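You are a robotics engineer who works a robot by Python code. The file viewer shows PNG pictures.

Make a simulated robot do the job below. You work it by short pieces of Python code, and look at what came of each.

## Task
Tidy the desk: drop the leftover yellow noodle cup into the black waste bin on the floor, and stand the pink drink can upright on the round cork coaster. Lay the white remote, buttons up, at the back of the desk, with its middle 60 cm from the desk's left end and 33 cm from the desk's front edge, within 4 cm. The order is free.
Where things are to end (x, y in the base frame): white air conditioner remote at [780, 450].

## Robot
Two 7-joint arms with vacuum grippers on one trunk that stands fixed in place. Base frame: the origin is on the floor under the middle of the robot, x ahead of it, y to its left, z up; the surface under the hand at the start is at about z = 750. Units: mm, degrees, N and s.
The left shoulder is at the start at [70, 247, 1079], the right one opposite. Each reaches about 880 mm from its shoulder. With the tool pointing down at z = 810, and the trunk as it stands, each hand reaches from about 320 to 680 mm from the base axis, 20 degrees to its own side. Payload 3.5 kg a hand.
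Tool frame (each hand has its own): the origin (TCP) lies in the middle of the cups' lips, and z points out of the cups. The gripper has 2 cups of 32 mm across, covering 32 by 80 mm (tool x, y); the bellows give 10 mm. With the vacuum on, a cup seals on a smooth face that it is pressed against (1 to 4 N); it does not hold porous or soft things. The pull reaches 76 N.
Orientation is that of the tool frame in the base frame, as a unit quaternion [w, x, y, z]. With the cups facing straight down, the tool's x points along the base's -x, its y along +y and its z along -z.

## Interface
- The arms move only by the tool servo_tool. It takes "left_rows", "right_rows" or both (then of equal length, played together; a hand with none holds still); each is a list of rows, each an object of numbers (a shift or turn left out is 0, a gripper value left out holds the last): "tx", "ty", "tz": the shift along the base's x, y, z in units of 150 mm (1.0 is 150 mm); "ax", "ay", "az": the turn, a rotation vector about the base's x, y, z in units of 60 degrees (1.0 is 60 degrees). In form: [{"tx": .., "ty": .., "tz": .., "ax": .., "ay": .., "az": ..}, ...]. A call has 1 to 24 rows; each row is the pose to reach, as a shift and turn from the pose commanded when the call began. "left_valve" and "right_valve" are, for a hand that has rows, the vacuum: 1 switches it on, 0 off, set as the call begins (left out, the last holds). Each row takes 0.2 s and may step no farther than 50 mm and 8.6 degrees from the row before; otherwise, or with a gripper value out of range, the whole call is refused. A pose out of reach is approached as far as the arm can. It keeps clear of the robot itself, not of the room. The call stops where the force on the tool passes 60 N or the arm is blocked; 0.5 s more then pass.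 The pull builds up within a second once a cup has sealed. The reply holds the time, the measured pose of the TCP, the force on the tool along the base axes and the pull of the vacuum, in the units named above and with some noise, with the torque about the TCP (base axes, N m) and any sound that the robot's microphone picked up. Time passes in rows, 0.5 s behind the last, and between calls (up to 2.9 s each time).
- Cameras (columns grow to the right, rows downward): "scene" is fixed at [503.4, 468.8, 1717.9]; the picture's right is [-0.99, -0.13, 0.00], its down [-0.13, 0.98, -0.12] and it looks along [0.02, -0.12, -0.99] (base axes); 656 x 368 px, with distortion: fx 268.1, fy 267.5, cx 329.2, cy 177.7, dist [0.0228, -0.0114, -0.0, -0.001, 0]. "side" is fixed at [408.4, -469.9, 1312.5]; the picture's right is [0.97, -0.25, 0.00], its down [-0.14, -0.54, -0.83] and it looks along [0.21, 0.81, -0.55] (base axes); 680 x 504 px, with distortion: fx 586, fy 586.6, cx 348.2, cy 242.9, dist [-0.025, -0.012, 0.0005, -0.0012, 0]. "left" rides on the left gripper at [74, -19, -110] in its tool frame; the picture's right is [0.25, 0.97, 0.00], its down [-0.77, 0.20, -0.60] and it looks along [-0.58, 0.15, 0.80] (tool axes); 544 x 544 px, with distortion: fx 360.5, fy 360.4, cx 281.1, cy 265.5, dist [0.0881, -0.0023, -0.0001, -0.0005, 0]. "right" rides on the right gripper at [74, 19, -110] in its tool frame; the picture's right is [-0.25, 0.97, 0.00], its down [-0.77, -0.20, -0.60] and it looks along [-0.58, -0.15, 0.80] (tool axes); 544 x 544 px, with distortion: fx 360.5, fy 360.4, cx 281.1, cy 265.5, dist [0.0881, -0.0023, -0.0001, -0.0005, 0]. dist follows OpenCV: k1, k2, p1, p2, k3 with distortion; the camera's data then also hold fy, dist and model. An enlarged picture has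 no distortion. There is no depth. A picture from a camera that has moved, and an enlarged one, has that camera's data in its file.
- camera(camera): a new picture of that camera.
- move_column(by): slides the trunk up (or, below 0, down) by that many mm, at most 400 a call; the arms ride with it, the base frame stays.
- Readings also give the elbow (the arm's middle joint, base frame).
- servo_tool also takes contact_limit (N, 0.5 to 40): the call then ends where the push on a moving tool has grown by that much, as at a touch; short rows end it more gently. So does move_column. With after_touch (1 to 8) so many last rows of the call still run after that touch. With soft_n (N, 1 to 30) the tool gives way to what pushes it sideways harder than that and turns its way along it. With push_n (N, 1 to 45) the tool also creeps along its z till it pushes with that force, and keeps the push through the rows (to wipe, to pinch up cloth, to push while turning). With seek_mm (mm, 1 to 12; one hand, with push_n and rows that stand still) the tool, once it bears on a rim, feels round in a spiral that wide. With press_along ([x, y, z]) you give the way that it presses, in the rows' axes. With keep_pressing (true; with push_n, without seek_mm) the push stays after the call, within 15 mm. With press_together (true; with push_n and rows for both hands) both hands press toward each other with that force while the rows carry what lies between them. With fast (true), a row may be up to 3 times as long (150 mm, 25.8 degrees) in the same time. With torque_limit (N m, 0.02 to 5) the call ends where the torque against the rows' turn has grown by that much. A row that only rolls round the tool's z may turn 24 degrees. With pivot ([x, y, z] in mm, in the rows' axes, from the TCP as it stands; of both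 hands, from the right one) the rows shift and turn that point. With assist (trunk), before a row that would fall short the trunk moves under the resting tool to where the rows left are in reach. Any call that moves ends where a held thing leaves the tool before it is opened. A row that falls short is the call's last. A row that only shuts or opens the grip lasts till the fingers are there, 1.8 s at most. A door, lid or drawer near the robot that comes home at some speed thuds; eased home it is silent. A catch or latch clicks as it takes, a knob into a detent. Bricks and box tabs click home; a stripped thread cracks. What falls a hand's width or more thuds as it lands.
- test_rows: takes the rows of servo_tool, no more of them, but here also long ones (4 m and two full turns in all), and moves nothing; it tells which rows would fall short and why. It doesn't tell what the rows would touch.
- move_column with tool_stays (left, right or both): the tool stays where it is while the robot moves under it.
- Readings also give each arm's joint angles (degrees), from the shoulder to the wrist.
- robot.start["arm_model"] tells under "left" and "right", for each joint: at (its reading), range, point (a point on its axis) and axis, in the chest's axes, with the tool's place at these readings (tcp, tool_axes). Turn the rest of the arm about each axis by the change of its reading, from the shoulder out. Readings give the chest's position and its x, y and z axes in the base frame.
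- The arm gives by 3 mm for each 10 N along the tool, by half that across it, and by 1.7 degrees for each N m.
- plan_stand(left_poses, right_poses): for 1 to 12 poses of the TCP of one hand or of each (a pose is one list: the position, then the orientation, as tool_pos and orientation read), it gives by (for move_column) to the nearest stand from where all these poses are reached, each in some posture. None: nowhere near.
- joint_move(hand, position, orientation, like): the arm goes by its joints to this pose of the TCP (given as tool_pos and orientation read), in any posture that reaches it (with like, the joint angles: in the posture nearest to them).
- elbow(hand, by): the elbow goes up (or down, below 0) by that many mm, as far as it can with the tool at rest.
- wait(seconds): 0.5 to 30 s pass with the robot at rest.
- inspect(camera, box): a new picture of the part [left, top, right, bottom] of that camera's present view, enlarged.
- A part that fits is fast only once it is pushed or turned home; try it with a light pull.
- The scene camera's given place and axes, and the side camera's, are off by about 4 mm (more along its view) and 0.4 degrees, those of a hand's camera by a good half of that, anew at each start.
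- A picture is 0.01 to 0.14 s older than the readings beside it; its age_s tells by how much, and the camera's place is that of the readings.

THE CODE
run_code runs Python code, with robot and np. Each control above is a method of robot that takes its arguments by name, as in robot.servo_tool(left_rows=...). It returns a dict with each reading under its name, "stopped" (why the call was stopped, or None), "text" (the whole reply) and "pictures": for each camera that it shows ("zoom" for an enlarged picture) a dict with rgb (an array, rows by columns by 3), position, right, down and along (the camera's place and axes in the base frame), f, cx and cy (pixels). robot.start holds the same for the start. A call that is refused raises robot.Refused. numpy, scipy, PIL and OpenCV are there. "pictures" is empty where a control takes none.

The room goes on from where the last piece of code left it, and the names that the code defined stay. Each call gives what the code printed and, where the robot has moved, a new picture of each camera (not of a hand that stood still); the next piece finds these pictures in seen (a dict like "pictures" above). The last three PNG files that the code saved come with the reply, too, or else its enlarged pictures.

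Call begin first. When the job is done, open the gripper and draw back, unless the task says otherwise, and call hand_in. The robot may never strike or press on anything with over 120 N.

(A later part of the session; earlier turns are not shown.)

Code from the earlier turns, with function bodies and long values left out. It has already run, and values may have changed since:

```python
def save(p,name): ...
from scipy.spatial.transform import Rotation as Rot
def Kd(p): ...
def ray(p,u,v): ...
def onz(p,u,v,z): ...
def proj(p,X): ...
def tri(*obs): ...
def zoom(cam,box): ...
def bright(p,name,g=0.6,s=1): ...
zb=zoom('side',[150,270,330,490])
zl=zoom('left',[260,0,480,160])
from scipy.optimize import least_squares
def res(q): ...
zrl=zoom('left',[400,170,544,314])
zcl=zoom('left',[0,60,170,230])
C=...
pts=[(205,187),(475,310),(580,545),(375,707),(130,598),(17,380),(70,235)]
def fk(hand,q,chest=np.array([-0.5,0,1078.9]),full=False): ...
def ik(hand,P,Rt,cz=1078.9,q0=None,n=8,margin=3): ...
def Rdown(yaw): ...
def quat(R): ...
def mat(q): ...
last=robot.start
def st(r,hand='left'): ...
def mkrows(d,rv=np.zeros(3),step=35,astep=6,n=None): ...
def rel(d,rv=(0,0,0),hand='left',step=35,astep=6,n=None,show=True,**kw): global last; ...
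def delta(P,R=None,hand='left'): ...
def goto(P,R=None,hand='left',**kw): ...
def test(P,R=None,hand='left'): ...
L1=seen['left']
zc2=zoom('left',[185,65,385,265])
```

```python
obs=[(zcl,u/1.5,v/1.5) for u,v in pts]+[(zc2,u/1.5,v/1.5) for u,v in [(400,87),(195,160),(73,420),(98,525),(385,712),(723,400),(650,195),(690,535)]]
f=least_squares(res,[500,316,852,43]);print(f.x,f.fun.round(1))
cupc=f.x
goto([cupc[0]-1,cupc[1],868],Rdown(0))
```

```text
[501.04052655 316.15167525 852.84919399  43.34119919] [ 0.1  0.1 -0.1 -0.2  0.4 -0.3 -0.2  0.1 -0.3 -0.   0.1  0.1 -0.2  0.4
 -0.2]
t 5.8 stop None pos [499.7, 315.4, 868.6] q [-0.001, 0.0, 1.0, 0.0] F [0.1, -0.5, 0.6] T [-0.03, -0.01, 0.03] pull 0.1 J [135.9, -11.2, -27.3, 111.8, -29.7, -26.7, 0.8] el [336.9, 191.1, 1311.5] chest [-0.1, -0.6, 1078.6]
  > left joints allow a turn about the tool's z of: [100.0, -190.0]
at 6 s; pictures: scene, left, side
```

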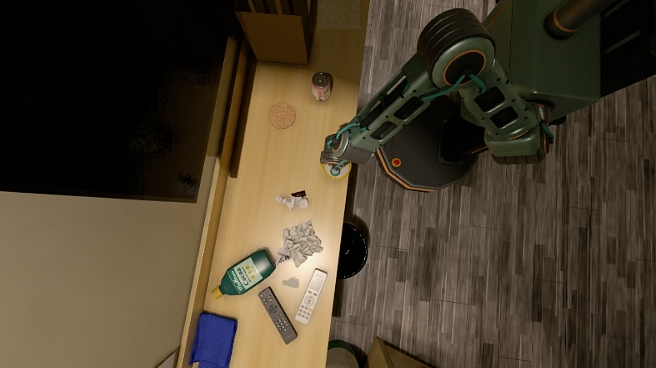

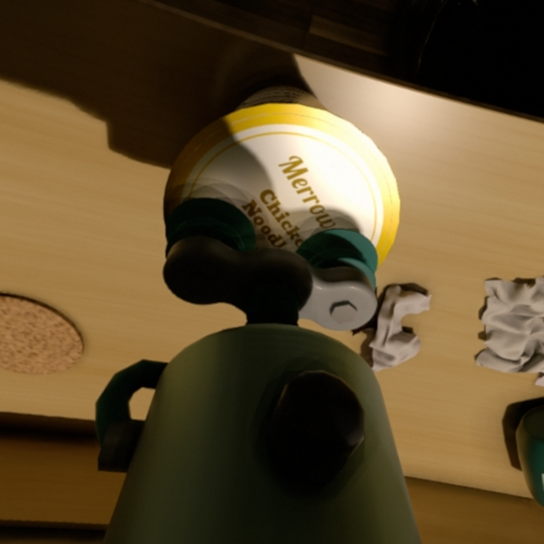

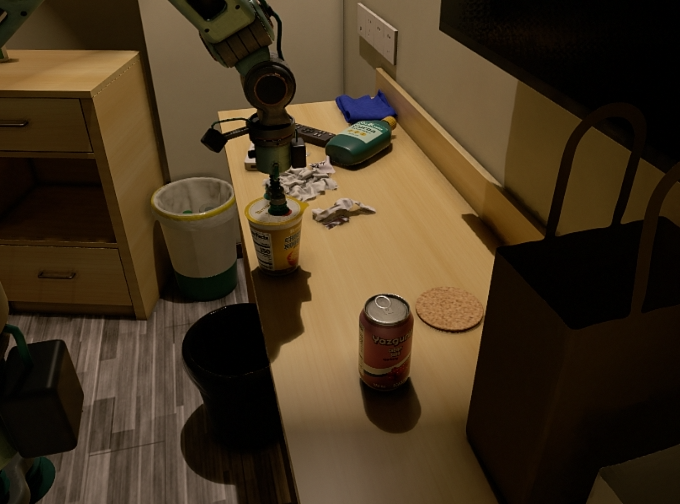

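```python
rel([0.5,0.7,-24],step=2,contact_limit=4,left_valve=1)
last=robot.wait(seconds=1);st(last)
```

```text
t 7.5 stop stopped in row 6 (left hand): the force on the tool changed by as much as was asked; the commanded pose now lies on the row's line, as far along as the tool got pos [500.0, 319.2, 859.1] q [-0.001, 0.0, 1.0, 0.0] F [1.2, -1.0, 0.0] T [0.01, 0.02, 0.0] pull 75.4 J [134.6, -10.7, -27.4, 111.6, -29.4, -25.6, 0.3] el [338.7, 192.5, 1304.6] chest [-0.3, -0.6, 1078.6]
  > left joints allow a turn about the tool's z of: [110.0, -190.0]
  > stopped in row 6 (left hand): the force on the tool changed by as much as was asked; the commanded pose now lies on the row's line, as far along as the tool got
t 8.6 stop None pos [500.0, 319.1, 859.2] q [-0.001, 0.0, 1.0, 0.0] F [-0.3, 0.5, 0.8] T [-0.01, 0.02, 0.01] pull 75.8 J [134.6, -10.7, -27.4, 111.6, -29.4, -25.6, 0.3] el [338.7, 192.5, 1304.6] chest [-0.4, -0.7, 1078.6]
at 9 s; pictures: scene, left, side
```

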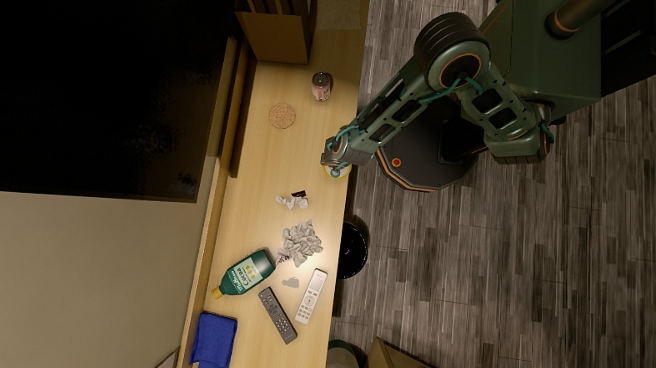

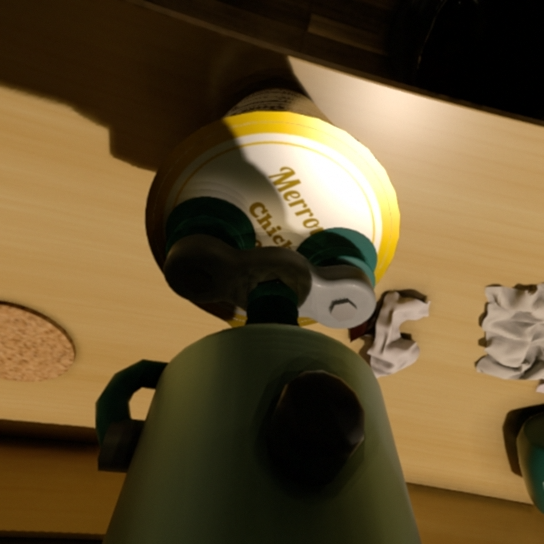

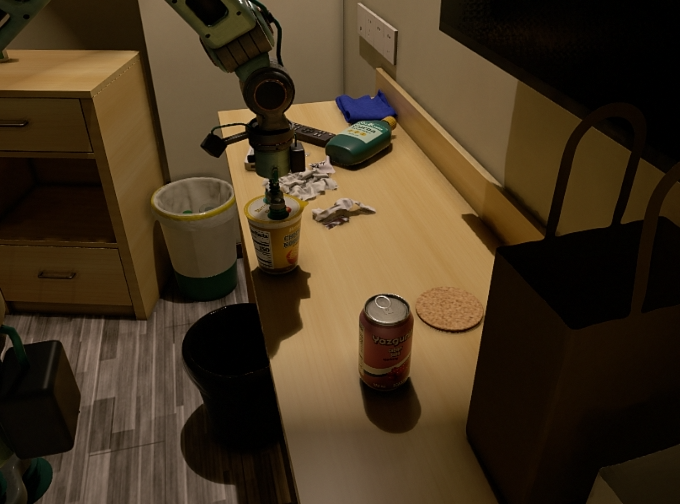

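```python
rel([0,0,60],step=15)
last=robot.wait(seconds=1);st(last)
test([360,500,920])
for P in ([365,660,400],[375,650,400],[385,660,380]):
    for cz in (779,730,680):
        o=ik('left',np.array(P),Rdown(0),cz,q0=last['left_joint angles'],n=1)[0]
        print(P,cz,o,fk('left',o[1],np.array([0,0,cz]),True)[2][[3,4,5]].round().tolist())
```

```text
t 9.9 stop None pos [499.2, 319.8, 919.1] q [-0.001, 0.0, 1.0, 0.0] F [1.1, -0.3, -0.4] T [0.02, 0.02, 0.01] pull 75.4 J [142.2, -11.3, -28.5, 111.5, -30.8, -33.4, 0.7] el [311.1, 187.8, 1339.1] chest [-0.1, -0.6, 1078.6]
  > left joints allow a turn about the tool's z of: [70.0, -190.0]
t 10.9 stop None pos [498.9, 319.4, 919.0] q [-0.001, 0.0, 1.0, 0.0] F [-0.2, 0.6, -1.5] T [0.0, 0.01, 0.01] pull 75.0 J [142.2, -11.3, -28.4, 111.5, -30.8, -33.4, 0.8] el [311.1, 187.8, 1339.1] chest [-0.3, -0.7, 1078.6]
every row is in reach
[365, 660, 400] 779 (0.0, array([ 98.,  28., -58.,  82., -55., -12., -22.])) [[372.0, 438.0, 805.0], [350.0, 655.0, 669.0], [365.0, 662.0, 593.0]]
[365, 660, 400] 730 (0.0, array([105.,  27., -61.,  86., -55., -16., -24.])) [[369.0, 433.0, 795.0], [346.0, 652.0, 661.0], [365.0, 661.0, 587.0]]
[365, 660, 400] 680 (0.3, array([125.,  30., -54.,  93., -33., -27., -37.])) [[323.0, 447.0, 835.0], [337.0, 636.0, 661.0], [365.0, 658.0, 592.0]]
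[375, 650, 400] 779 (0.0, array([ 94.,  25., -61.,  81., -60.,  -8., -17.])) [[382.0, 422.0, 786.0], [363.0, 649.0, 664.0], [374.0, 652.0, 587.0]]
[375, 650, 400] 730 (0.3, array([117.,  31., -49.,  90., -33., -23., -35.])) [[341.0, 451.0, 846.0], [352.0, 632.0, 663.0], [377.0, 651.0, 591.0]]
[375, 650, 400] 680 (0.2, array([125.,  29., -53.,  93., -33., -27., -36.])) [[327.0, 441.0, 837.0], [346.0, 630.0, 662.0], [375.0, 651.0, 593.0]]
[385, 660, 380] 779 (0.0, array([ 90.,  26., -60.,  75., -61.,  -8., -13.])) [[379.0, 427.0, 764.0], [375.0, 656.0, 644.0], [385.0, 658.0, 567.0]]
[385, 660, 380] 730 (0.0, array([ 98.,  25., -63.,  80., -62., -12., -16.])) [[381.0, 423.0, 760.0], [372.0, 654.0, 645.0], [388.0, 657.0, 569.0]]
[385, 660, 380] 680 (0.4, array([121.,  31., -50.,  89., -33., -27., -34.])) [[332.0, 451.0, 814.0], [356.0, 637.0, 637.0], [385.0, 657.0, 568.0]]
at 11 s; pictures: scene, left, side
```

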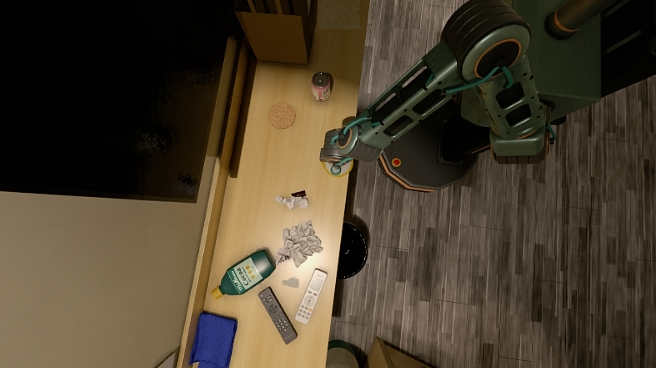

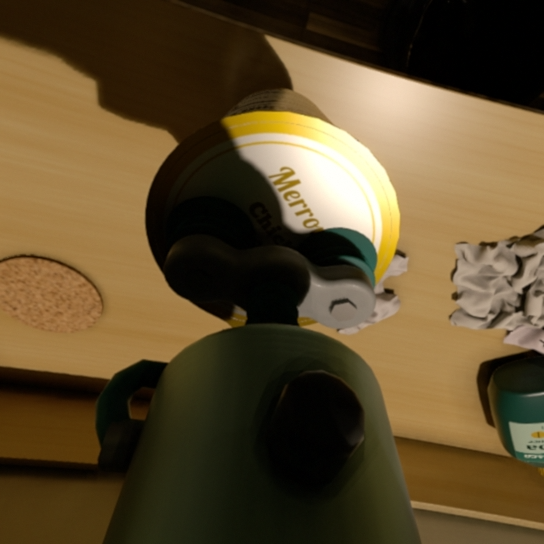

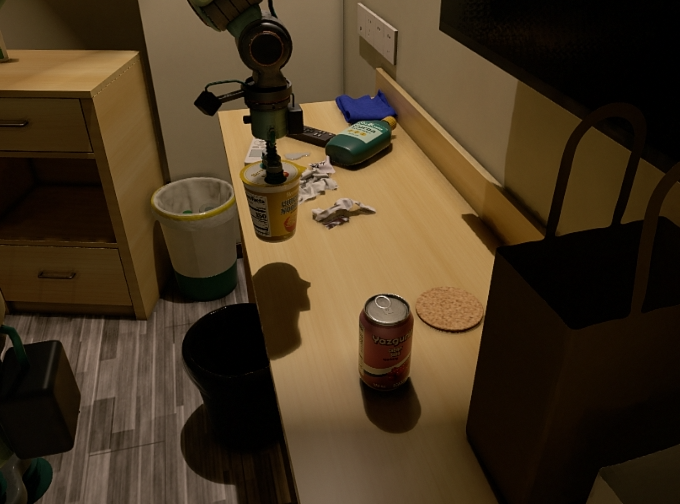

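```python
goto([370,480,925],step=25)
test([340,655,920])
goto([340,655,920],step=25)
```

```text
t 13.0 stop None pos [370.1, 479.1, 924.2] q [0.0, 0.0, 1.0, 0.0] F [-0.2, -0.3, -1.0] T [-0.01, -0.02, 0.0] pull 75.5 J [145.1, 1.4, -52.3, 123.2, -30.2, -29.1, -31.3] el [288.2, 280.3, 1361.6] chest [-0.5, -0.2, 1078.7]
  > left joints allow a turn about the tool's z of: [140.0, -210.0]
every row is in reach
t 15.2 stop None pos [341.7, 655.7, 920.9] q [-0.001, 0.0, 1.0, 0.0] F [0.3, 0.1, -1.4] T [0.01, 0.01, -0.02] pull 75.2 J [142.3, 23.6, -63.1, 98.7, -31.1, -39.2, -42.1] el [274.2, 416.3, 1320.5] chest [-0.5, -0.5, 1078.8]
  > left joints allow a turn about the tool's z of: [150.0, -240.0]
at 15 s; pictures: scene, left, side
```

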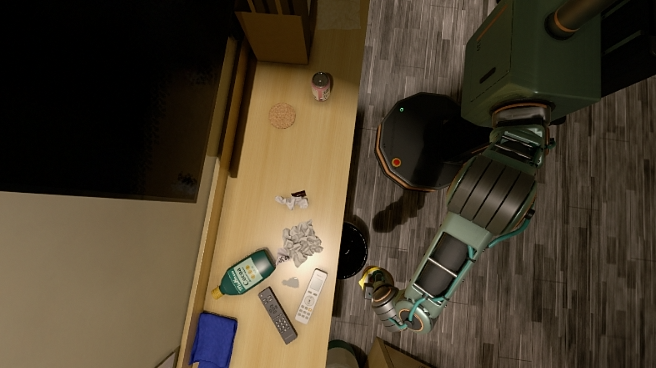

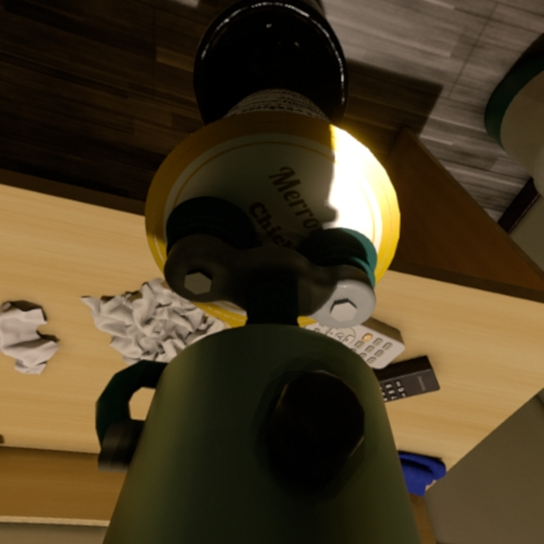

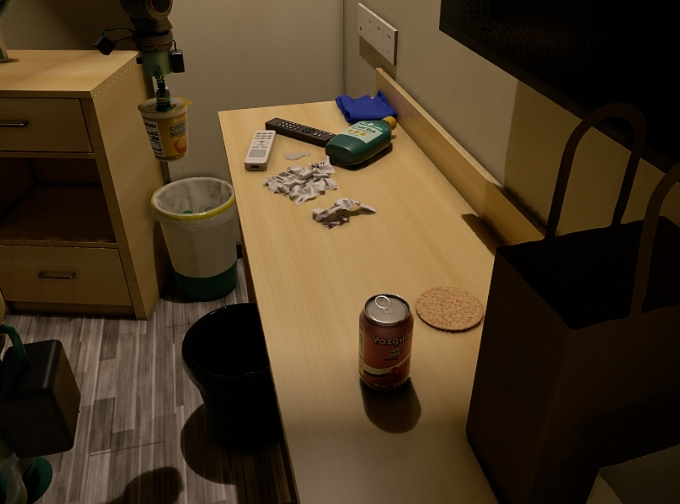

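```python
goto([340,660,800],step=25)
last=robot.move_column(by=-200,contact_limit=10);st(last);print(last['right_tool_pos'],last['right_elbow'])
```

```text
t 16.6 stop None pos [340.3, 659.7, 800.8] q [-0.001, 0.0, 1.0, 0.0] F [0.0, 0.0, -0.4] T [0.02, -0.01, -0.02] pull 75.4 J [129.3, 32.2, -54.0, 96.8, -28.4, -26.5, -43.0] el [303.4, 456.2, 1246.0] chest [-0.3, -0.7, 1079.0]
  > left joints allow a turn about the tool's z of: [150.0, -250.0]
t 29.6 stop None pos [341.6, 658.6, 601.7] q [-0.001, 0.0, 1.0, 0.0] F [-0.5, -0.4, 0.4] T [-0.02, -0.05, -0.01] pull 75.9 J [128.9, 32.0, -54.2, 96.8, -29.1, -26.3, -42.7] el [308.2, 457.3, 1046.9] chest [-0.0, 0.1, 880.4]
[291.2, -281.8, 850.1] [133.3, -512.5, 1109.5]
at 30 s; pictures: scene, right, left, side
```

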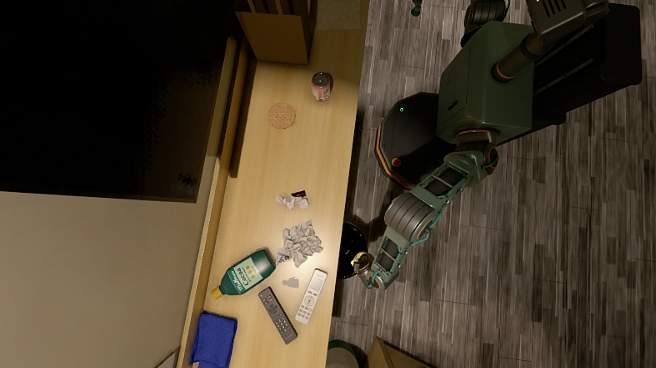

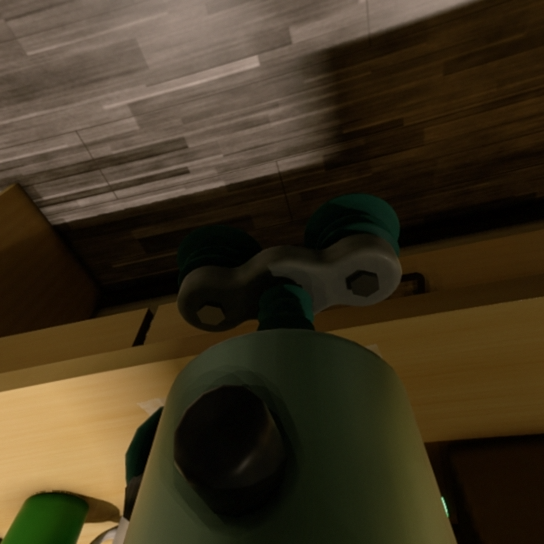

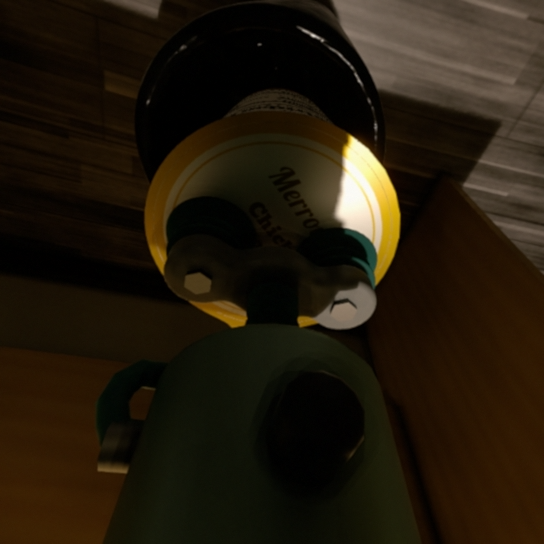

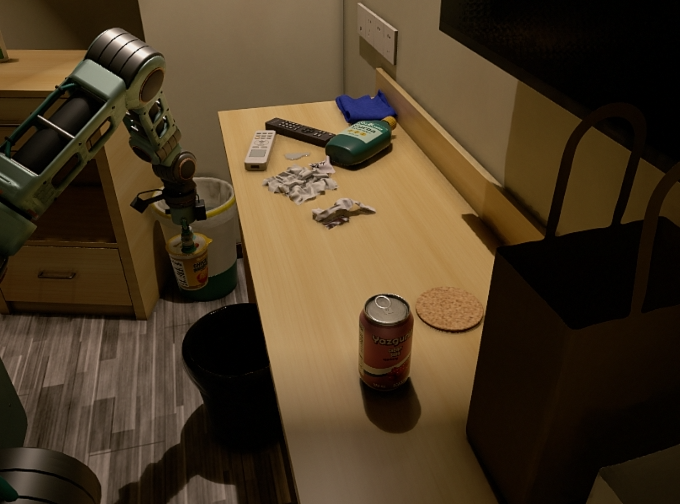

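```python
L2=seen['left']
last=robot.move_column(by=-150,contact_limit=10);st(last);print(last['right_tool_pos'],last['right_elbow'])
obs=[(zb,u/1.3,v/1.3) for u,v in [(375,125),(400,113),(300,262),(340,298),(400,315),(460,310),(520,292)]]+\
 [(zl,u/1.3,v/1.3) for u,v in [(178,132),(215,72),(285,10),(495,8),(550,65),(578,150),(573,255),(162,250),(170,350)]]+\
 [(L2,u,v) for u,v in [(148,100),(165,68),(185,48),(300,28),(335,50),(362,85),(376,120)]]
f=least_squares(res,[420,600,300,120]);print(f.x,np.round(f.fun,1))
```

```text
t 39.7 stop None pos [340.6, 657.8, 451.4] q [-0.001, 0.0, 1.0, 0.0] F [-0.5, 0.3, -0.5] T [-0.03, -0.02, 0.0] pull 75.2 J [129.1, 31.9, -54.3, 96.9, -29.0, -26.4, -42.7] el [307.5, 458.2, 895.5] chest [1.2, -0.4, 727.6]
[292.1, -281.6, 700.8] [131.8, -513.3, 959.7]
[425.35108498 658.70490358 299.05062495 130.13698967] [-2.7  0.2  2.   2.2  1.7 -2.1 -2.2 -0.2 -1.  -2.1 -3.  -1.4 -0.3  3.3
 -5.3  3.9  3.6  1.7  0.3  0.9  0.2 -0.6  1.1]
at 40 s; pictures: scene, right, left, side
```

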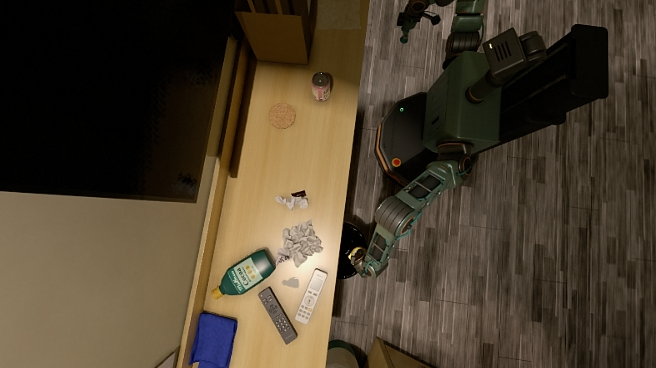

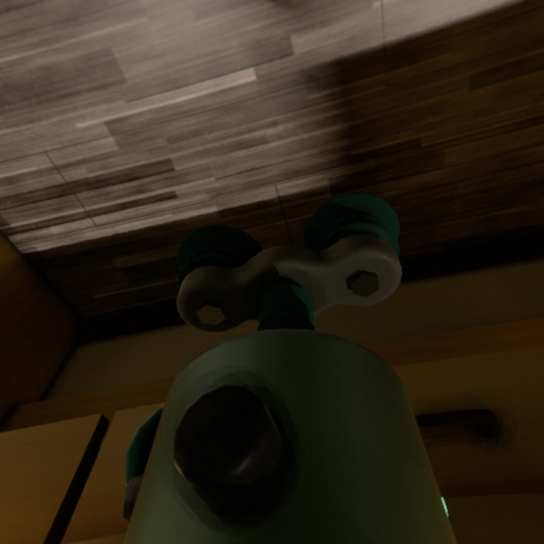

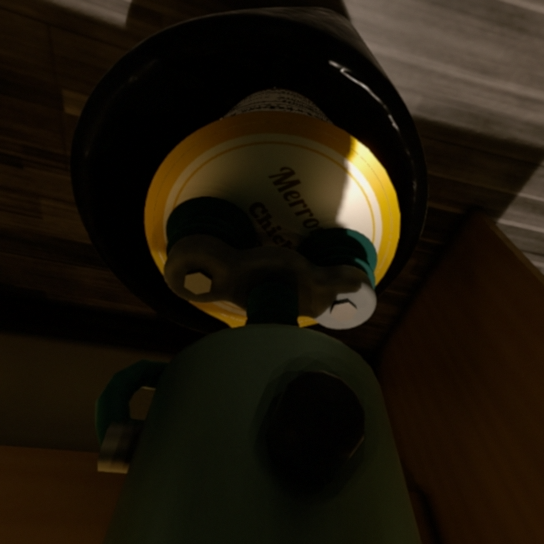

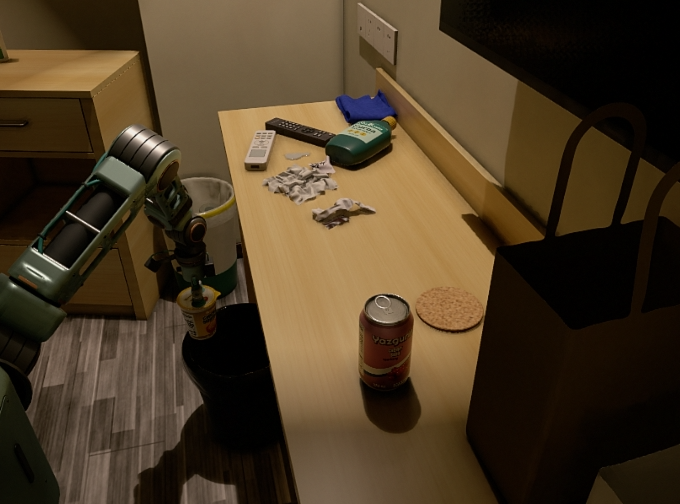

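```python
Rb=Rot.from_euler('y',-10,degrees=True).as_matrix()@Rdown(0)
test([390,657,430],Rb)
goto([390,657,430],Rb,step=12,contact_limit=6)
```

```text
every row is in reach
t 42.3 stop None pos [390.8, 657.9, 429.9] q [0.089, 0.0, 0.996, -0.003] F [0.1, 0.2, -1.3] T [-0.03, 0.02, -0.03] pull 75.9 J [128.2, 36.4, -48.4, 93.2, -30.5, -19.6, -41.5] el [295.6, 478.1, 882.0] chest [1.2, -0.2, 727.6]
  > left joints allow a turn about the tool's z of: [150.0, -250.0]
at 42 s; pictures: scene, left, side
```

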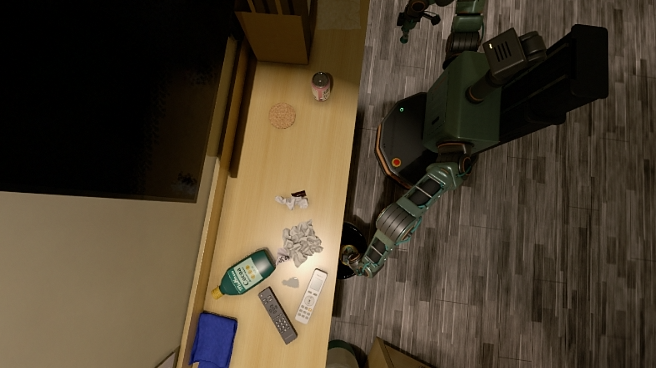

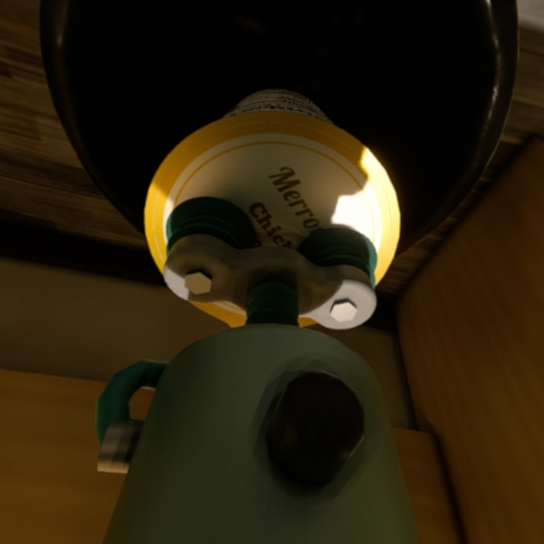

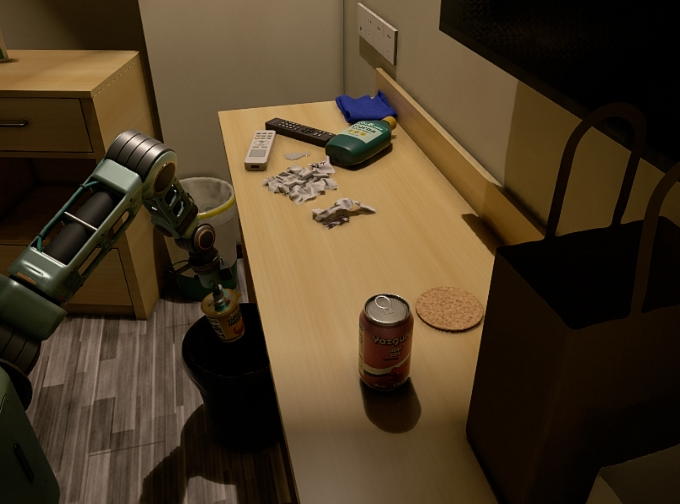

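```python
goto([402,657,425],Rb,step=12,contact_limit=6)
last=robot.move_column(by=-140,contact_limit=6);st(last);print(last['right_tool_pos'],last['right_elbow'])
```

```text
t 43.3 stop None pos [402.1, 656.3, 424.5] q [0.088, 0.001, 0.996, 0.002] F [0.1, -0.6, 0.1] T [0.0, 0.02, 0.0] pull 75.6 J [126.8, 36.0, -46.6, 92.1, -29.6, -19.3, -40.3] el [305.0, 469.9, 876.9] chest [1.2, -0.4, 727.6]
  > left joints allow a turn about the tool's z of: [160.0, -260.0]
t 52.5 stop None pos [402.1, 655.4, 285.7] q [0.088, 0.001, 0.996, 0.002] F [-0.3, 0.1, -0.9] T [0.03, 0.02, 0.01] pull 75.7 J [126.5, 35.8, -46.7, 92.0, -30.0, -19.2, -40.0] el [305.7, 473.8, 736.7] chest [-0.1, -0.7, 589.6]
[291.7, -281.6, 561.0] [130.5, -512.4, 820.9]
at 53 s; pictures: scene, right, left, side
```

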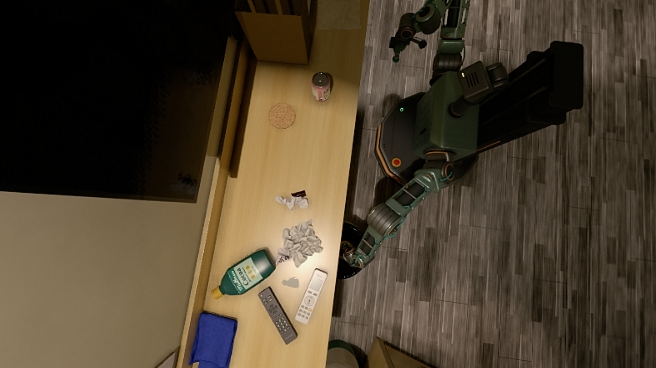

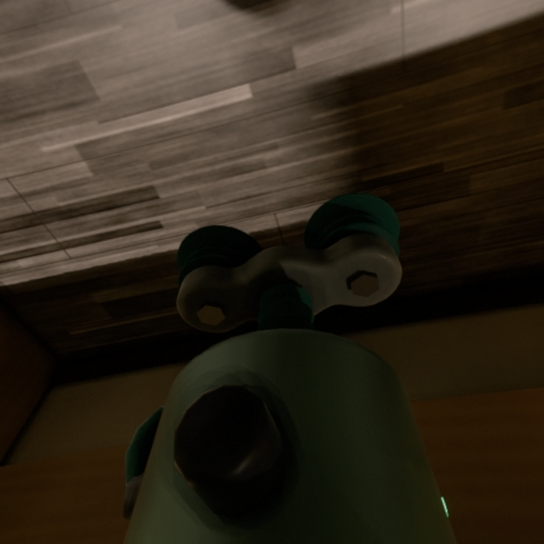

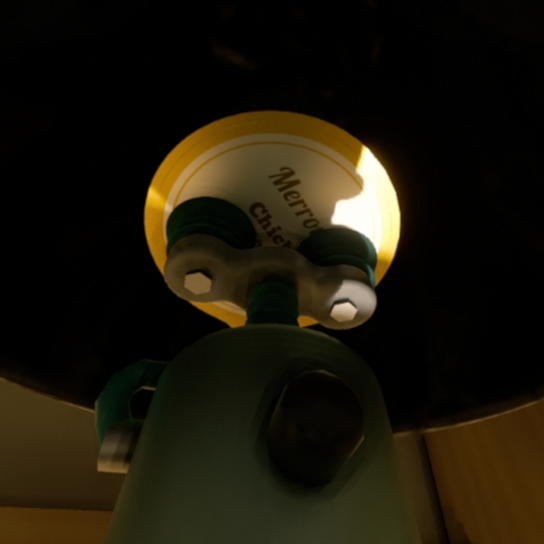

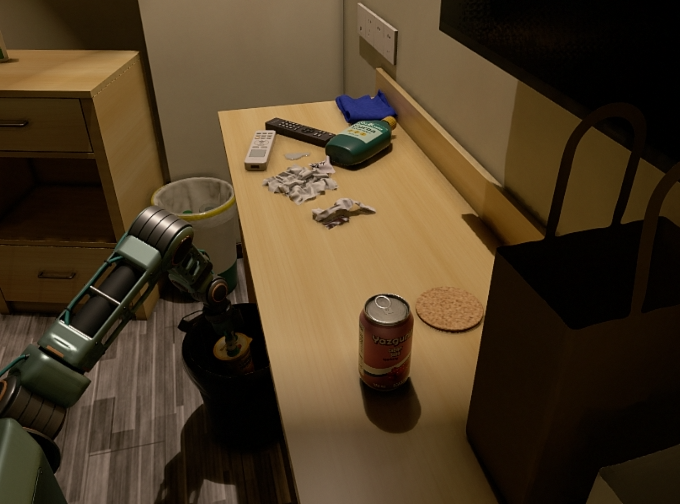

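```python
rel([0,0,0],n=3,left_valve=0)
last=robot.wait(seconds=1);st(last)
```

```text
t 53.5 stop None pos [401.9, 656.7, 283.9] q [0.088, 0.001, 0.996, 0.002] F [-0.2, -0.4, 0.7] T [0.02, -0.02, 0.01] pull 0.1 J [126.4, 35.8, -46.7, 91.9, -30.0, -19.2, -40.0] el [305.7, 473.8, 736.7] chest [0.0, -0.5, 589.6]
  > left joints allow a turn about the tool's z of: [160.0, -260.0]
  > heard: thud
t 54.6 stop None pos [401.8, 656.7, 283.8] q [0.088, 0.001, 0.996, 0.002] F [-0.3, 0.7, 0.1] T [-0.01, 0.01, -0.02] pull 0.1 J [126.4, 35.8, -46.7, 91.9, -30.0, -19.2, -40.0] el [305.7, 473.8, 736.7] chest [0.0, -0.5, 589.6]
at 55 s; pictures: scene, left, side
```

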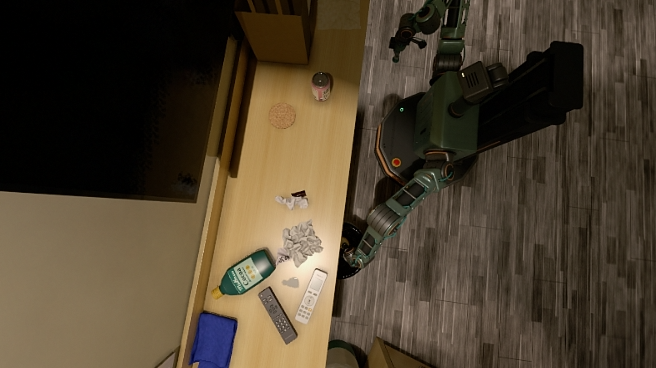

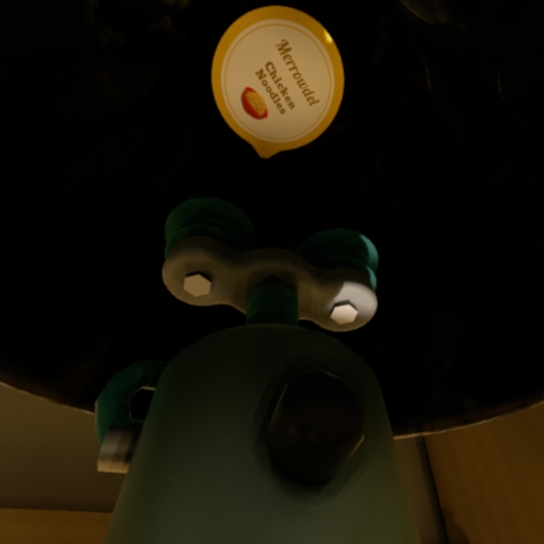

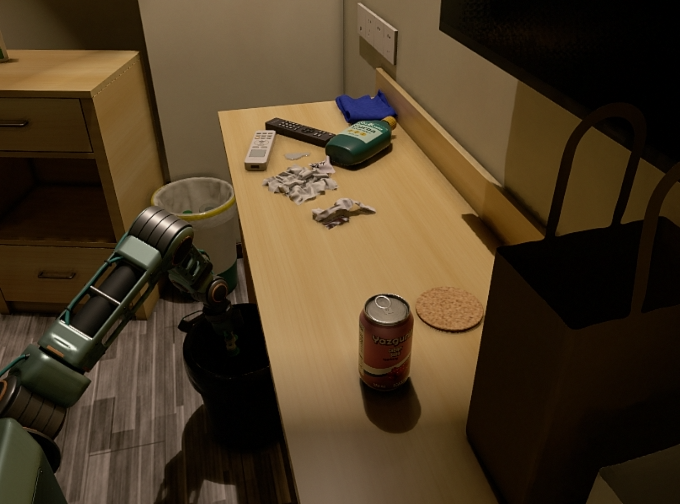

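```python
last=robot.move_column(by=140);st(last)
goto([335,655,455],Rdown(0),step=20)
last=robot.move_column(by=300);st(last)
goto([335,655,900],Rdown(0),step=25)
```

```text
t 56.9 stop None pos [402.2, 656.7, 423.6] q [0.089, 0.001, 0.996, 0.002] F [0.2, 0.6, -0.2] T [0.0, -0.04, -0.02] pull 0.1 J [126.7, 35.6, -47.0, 92.0, -30.3, -19.3, -40.0] el [305.4, 472.8, 876.6] chest [0.2, 0.0, 725.8]
t 58.2 stop None pos [334.0, 655.8, 455.9] q [-0.002, 0.0, 1.0, 0.001] F [0.1, -0.3, 0.7] T [0.01, 0.03, -0.06] pull 0.1 J [129.9, 30.8, -55.8, 98.8, -29.8, -26.2, -43.2] el [307.8, 452.5, 901.6] chest [0.4, 0.1, 725.8]
  > left joints allow a turn about the tool's z of: [150.0, -250.0]
t 62.3 stop None pos [334.7, 655.3, 754.2] q [-0.004, -0.001, 1.0, -0.001] F [-0.4, -1.0, -0.1] T [0.07, 0.01, 0.0] pull 0.1 J [130.1, 31.1, -55.4, 98.5, -29.0, -26.4, -43.4] el [304.2, 450.5, 1199.2] chest [-0.3, 0.4, 1025.6]
t 64.0 stop None pos [334.3, 654.5, 900.2] q [0.003, 0.0, 1.0, 0.002] F [0.0, -0.4, -0.8] T [-0.02, 0.01, -0.01] pull 0.1 J [145.8, 21.3, -66.1, 99.4, -32.3, -42.4, -42.6] el [262.3, 404.1, 1284.6] chest [-0.4, 0.3, 1025.6]
  > left joints allow a turn about the tool's z of: [150.0, -240.0]
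at 64 s; pictures: scene, right, left, side
```

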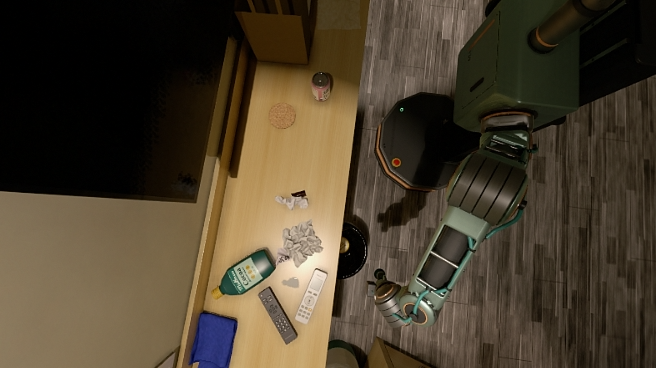

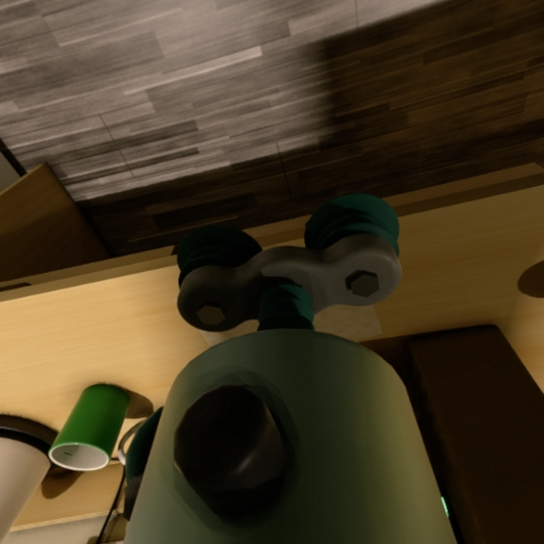

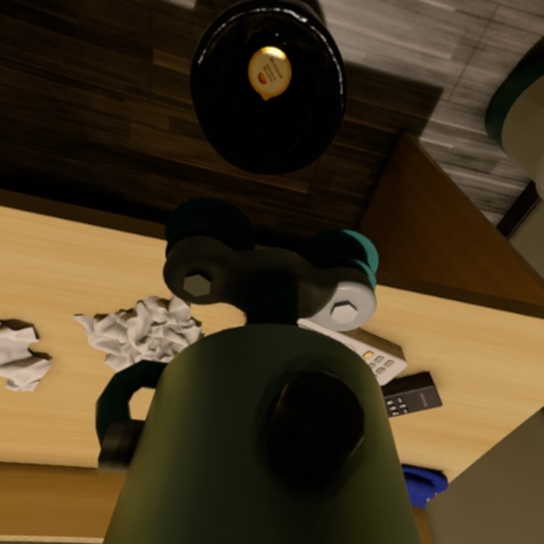

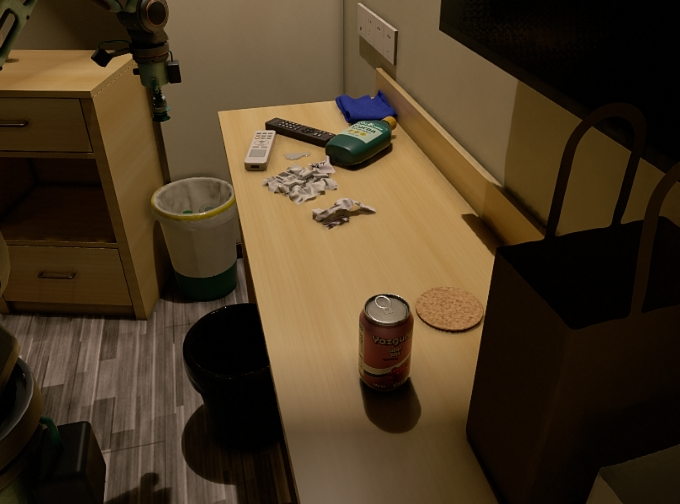

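```python
last=robot.move_column(by=-45);st(last)
test([500,680,860],Rdown(-15))
goto([500,680,860],Rdown(-15),step=25)
L3=robot.camera(camera='left')['pictures']['left']
zr3=zoom('left',[200,80,420,300]);bright(zr3,'a.png',1,1.5)
```

```text
t 65.1 stop None pos [334.7, 654.9, 855.2] q [0.002, 0.0, 1.0, 0.001] F [-0.3, 0.8, 0.0] T [-0.02, -0.03, 0.02] pull 0.1 J [145.3, 21.3, -66.3, 99.4, -32.8, -42.1, -42.4] el [265.1, 403.2, 1240.9] chest [-1.4, -0.8, 983.8]
every row is in reach
t 67.0 stop None pos [500.4, 679.9, 859.4] q [-0.003, 0.132, 0.991, 0.0] F [1.0, 0.6, -0.3] T [0.01, -0.03, 0.0] pull 0.1 J [132.6, 31.3, -44.9, 62.2, -33.2, -60.9, -36.4] el [300.1, 450.6, 1166.1] chest [-1.0, -0.6, 983.7]
  > left joints allow a turn about the tool's z of: [170.0, -290.0]
at 67 s; pictures: scene, right, left, side, a.png
```

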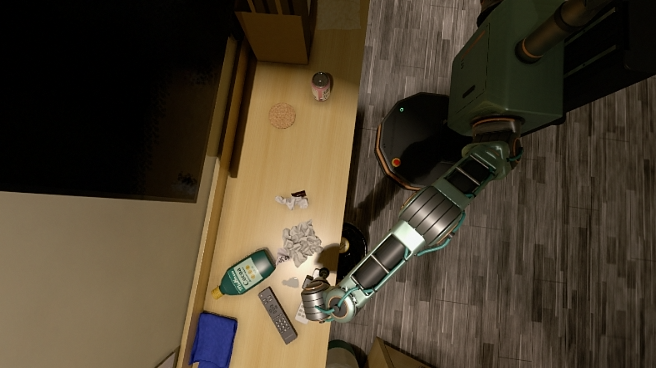

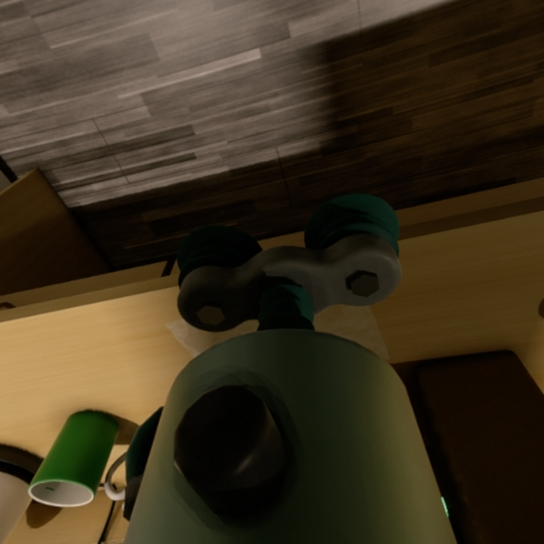

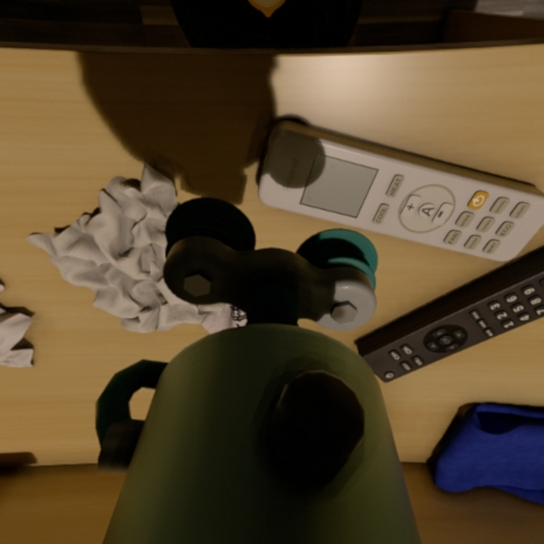

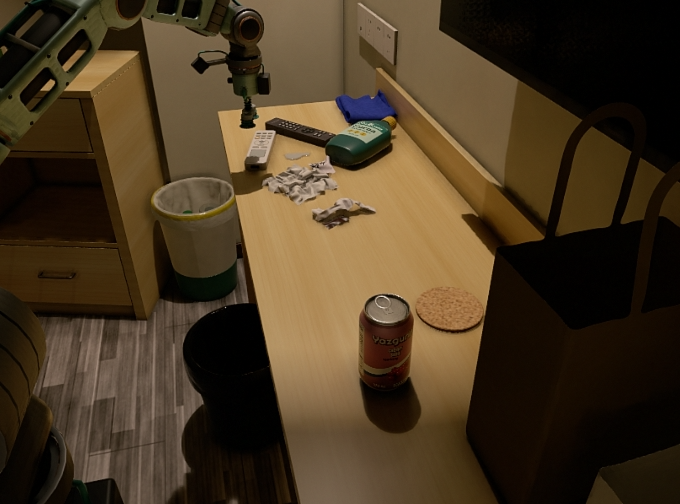

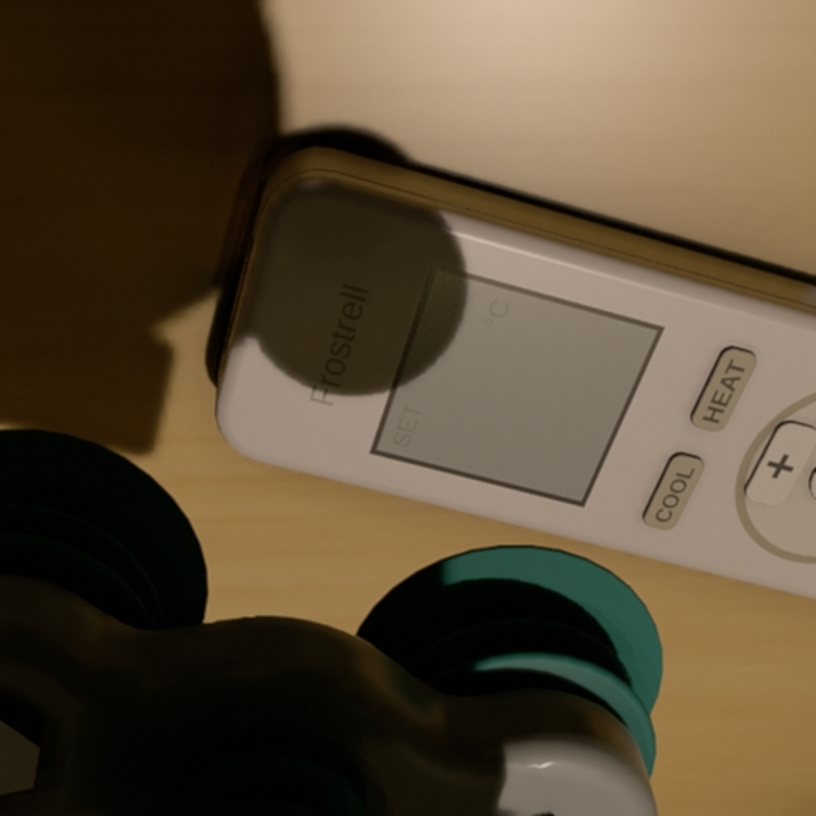

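```python
C3={'TR':(437,269),'TL':(371,453),'BL':(584,505),'BR':(663,328)}
E={}
for k in C3:
    a=C[k][0];b=C3[k]
    E[k],e=tri((zrl,a[0]/1.5,a[1]/1.5),(zr3,b[0]/1.5,b[1]/1.5));print(k,E[k],e,onz(zr3,b[0]/1.5,b[1]/1.5,772).round(1))
zt=np.mean([d[2] for d in E.values()])
E={k:onz(zr3,b[0]/1.5,b[1]/1.5,zt) for k,b in C3.items()}
dc=np.mean(list(E.values()),0);ax=(E['BL']+E['BR']-E['TL']-E['TR']);ax/=np.linalg.norm(ax)
print(dc,ax,np.degrees(np.arctan2(ax[1],ax[0])))
for n,(p,u,v) in dict(topend=(zr3,243/1.5,310/1.5),cooltop=(zr3,656/1.5,487/1.5),heattop=(zr3,706/1.5,384/1.5),bot=(L3,527,232)).items():
    X=onz(p,u,v,zt);print(n,X.round(1),(X-dc)@ax)
print(proj(L3,np.array(last['left_tool_pos'])+mat(last['left_orientation'])@[0,24,0]),proj(L3,np.array(last['left_tool_pos'])+mat(last['left_orientation'])@[16,24,0]),proj(L3,np.array(last['left_tool_pos'])+mat(last['left_orientation'])@[0,40,0]))
```

```text
TR [498.4 700.1 770.6] [0.2, 0.2] [497.7 699.9 772. ]
TL [528.8 690.8 771.3] [0.4, 0.4] [528.  690.8 772. ]
BL [539.2 726.9 770.7] [0.5, 0.5] [537.9 726.5 772. ]
BR [507.9 735.3 771.1] [0.4, 0.4] [507.2 735.  772. ]
[518.19071475 713.23060067 770.925     ] [0.26373678 0.96459469 0.        ] 74.7080941494462
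topend [504.2 670.7 770.9] -44.677107966555454
cooltop [535.2 738.3 770.9] 28.683400000194485
heattop [516.9 743.5 770.9] 28.8513164350869
bot [550.6 832.5 770.9] 123.58855921702504
[[342.23179687 259.77884406]] [[358.40040594 224.30754705]] [[381.76279749 268.33419881]]
at 67 s; pictures: none, as the robot has not moved
```

```python
Pg=dc-24*ax
goto([Pg[0],Pg[1],790],Rdown(-15.3),step=15)
goto([Pg[0],Pg[1],785],Rdown(-15.3),step=15)
zr4=zoom('left',[200,130,460,390]);bright(zr4,'a.png',0.8,1.5)
```

```text
t 68.6 stop None pos [511.5, 688.6, 792.4] q [0.003, 0.132, 0.991, 0.001] F [-0.7, -0.2, -0.4] T [-0.02, -0.03, 0.0] pull 0.0 J [124.0, 34.7, -40.4, 58.5, -32.0, -55.8, -36.8] el [317.6, 465.9, 1120.9] chest [-1.4, -1.0, 983.7]
  > left joints allow a turn about the tool's z of: [180.0, -300.0]
t 69.1 stop None pos [512.6, 689.8, 783.0] q [0.003, 0.132, 0.991, 0.001] F [-0.6, 0.0, 0.5] T [-0.01, 0.02, 0.03] pull 0.0 J [123.0, 35.1, -39.9, 58.2, -31.9, -55.1, -36.9] el [318.6, 468.8, 1118.1] chest [-1.1, -0.6, 983.7]
  > left joints allow a turn about the tool's z of: [180.0, -300.0]
at 69 s; pictures: scene, left, side, a.png
```

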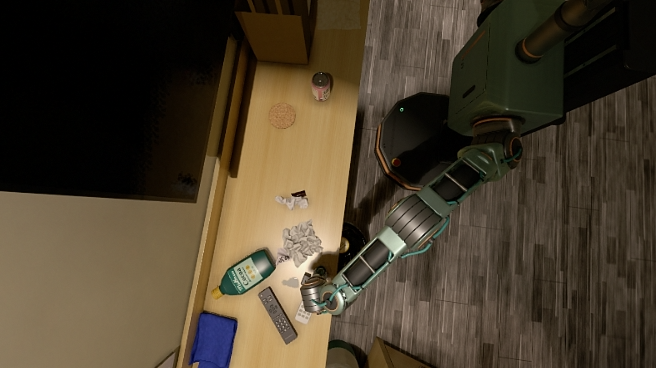

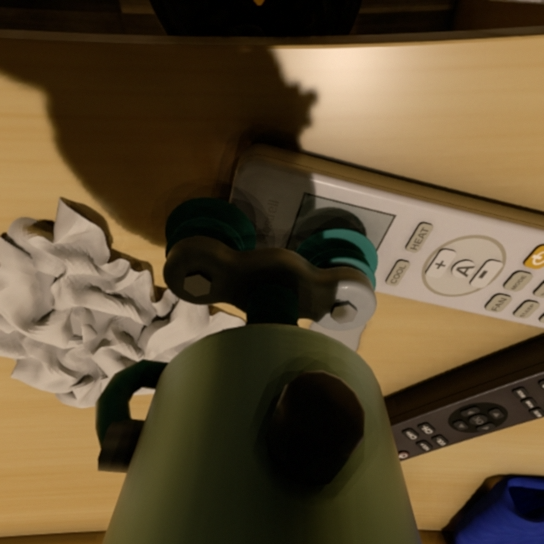

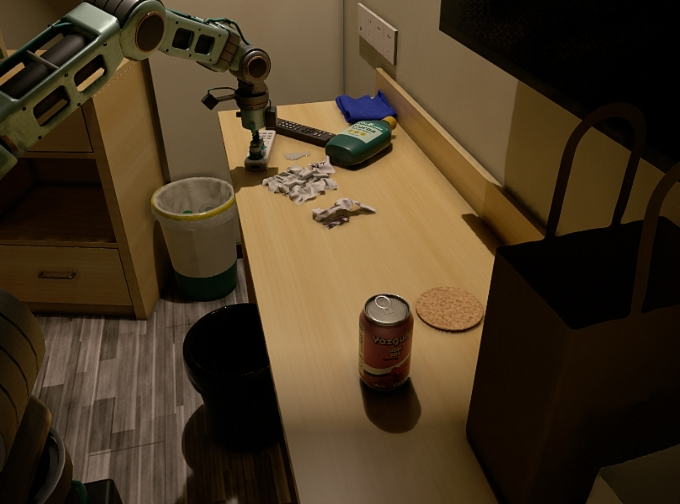

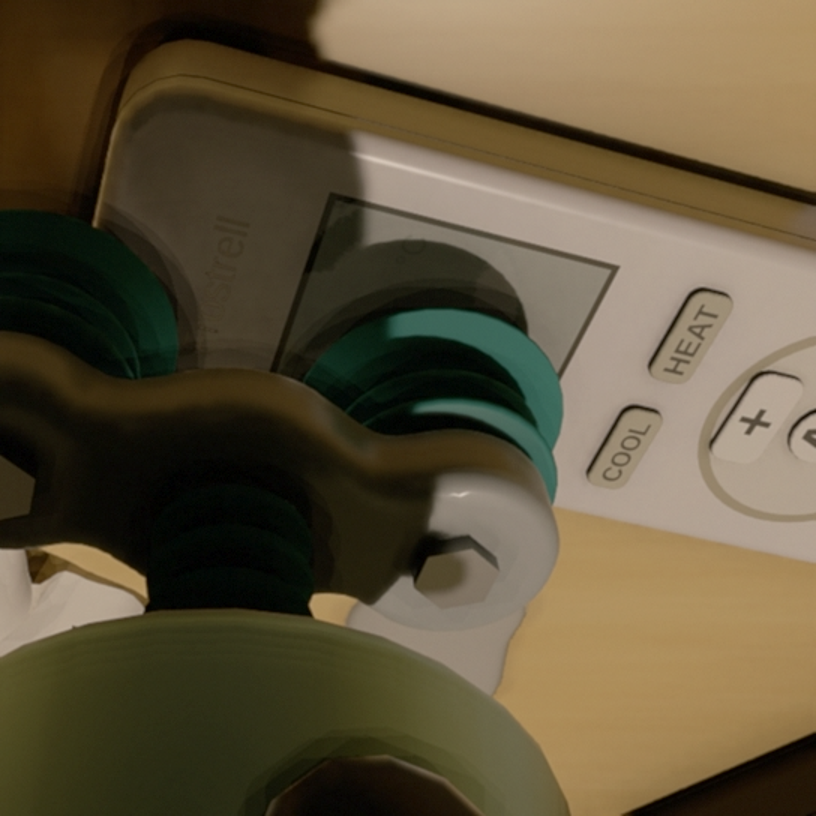

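```python
rel([0,0,-18],step=1.5,contact_limit=3,left_valve=1)
last=robot.wait(seconds=1);st(last)
zr4=zoom('left',[200,130,460,390]);bright(zr4,'a.png',0.8,1.5)
```

```text
t 71.8 stop stopped in row 11 (left hand): the force on the tool changed by as much as was asked; the commanded pose now lies on the row's line, as far along as the tool got pos [511.3, 692.6, 770.8] q [0.0, 0.13, 0.991, 0.01] F [-0.4, -0.7, -0.4] T [0.33, -0.1, 0.02] pull 37.9 J [121.4, 34.6, -40.1, 58.9, -31.4, -52.8, -37.1] el [322.8, 466.7, 1110.3] chest [-1.3, -1.1, 983.7]
  > left joints allow a turn about the tool's z of: [180.0, -300.0]
  > stopped in row 11 (left hand): the force on the tool changed by as much as was asked; the commanded pose now lies on the row's line, as far along as the tool got
t 72.8 stop None pos [511.7, 692.7, 770.7] q [-0.002, 0.13, 0.991, 0.004] F [-0.6, 0.3, 0.1] T [0.33, -0.07, 0.0] pull 38.0 J [121.2, 35.1, -39.5, 58.1, -31.5, -53.8, -36.9] el [322.6, 469.8, 1108.4] chest [-1.2, -1.0, 983.7]
at 73 s; pictures: scene, left, side, a.png
```

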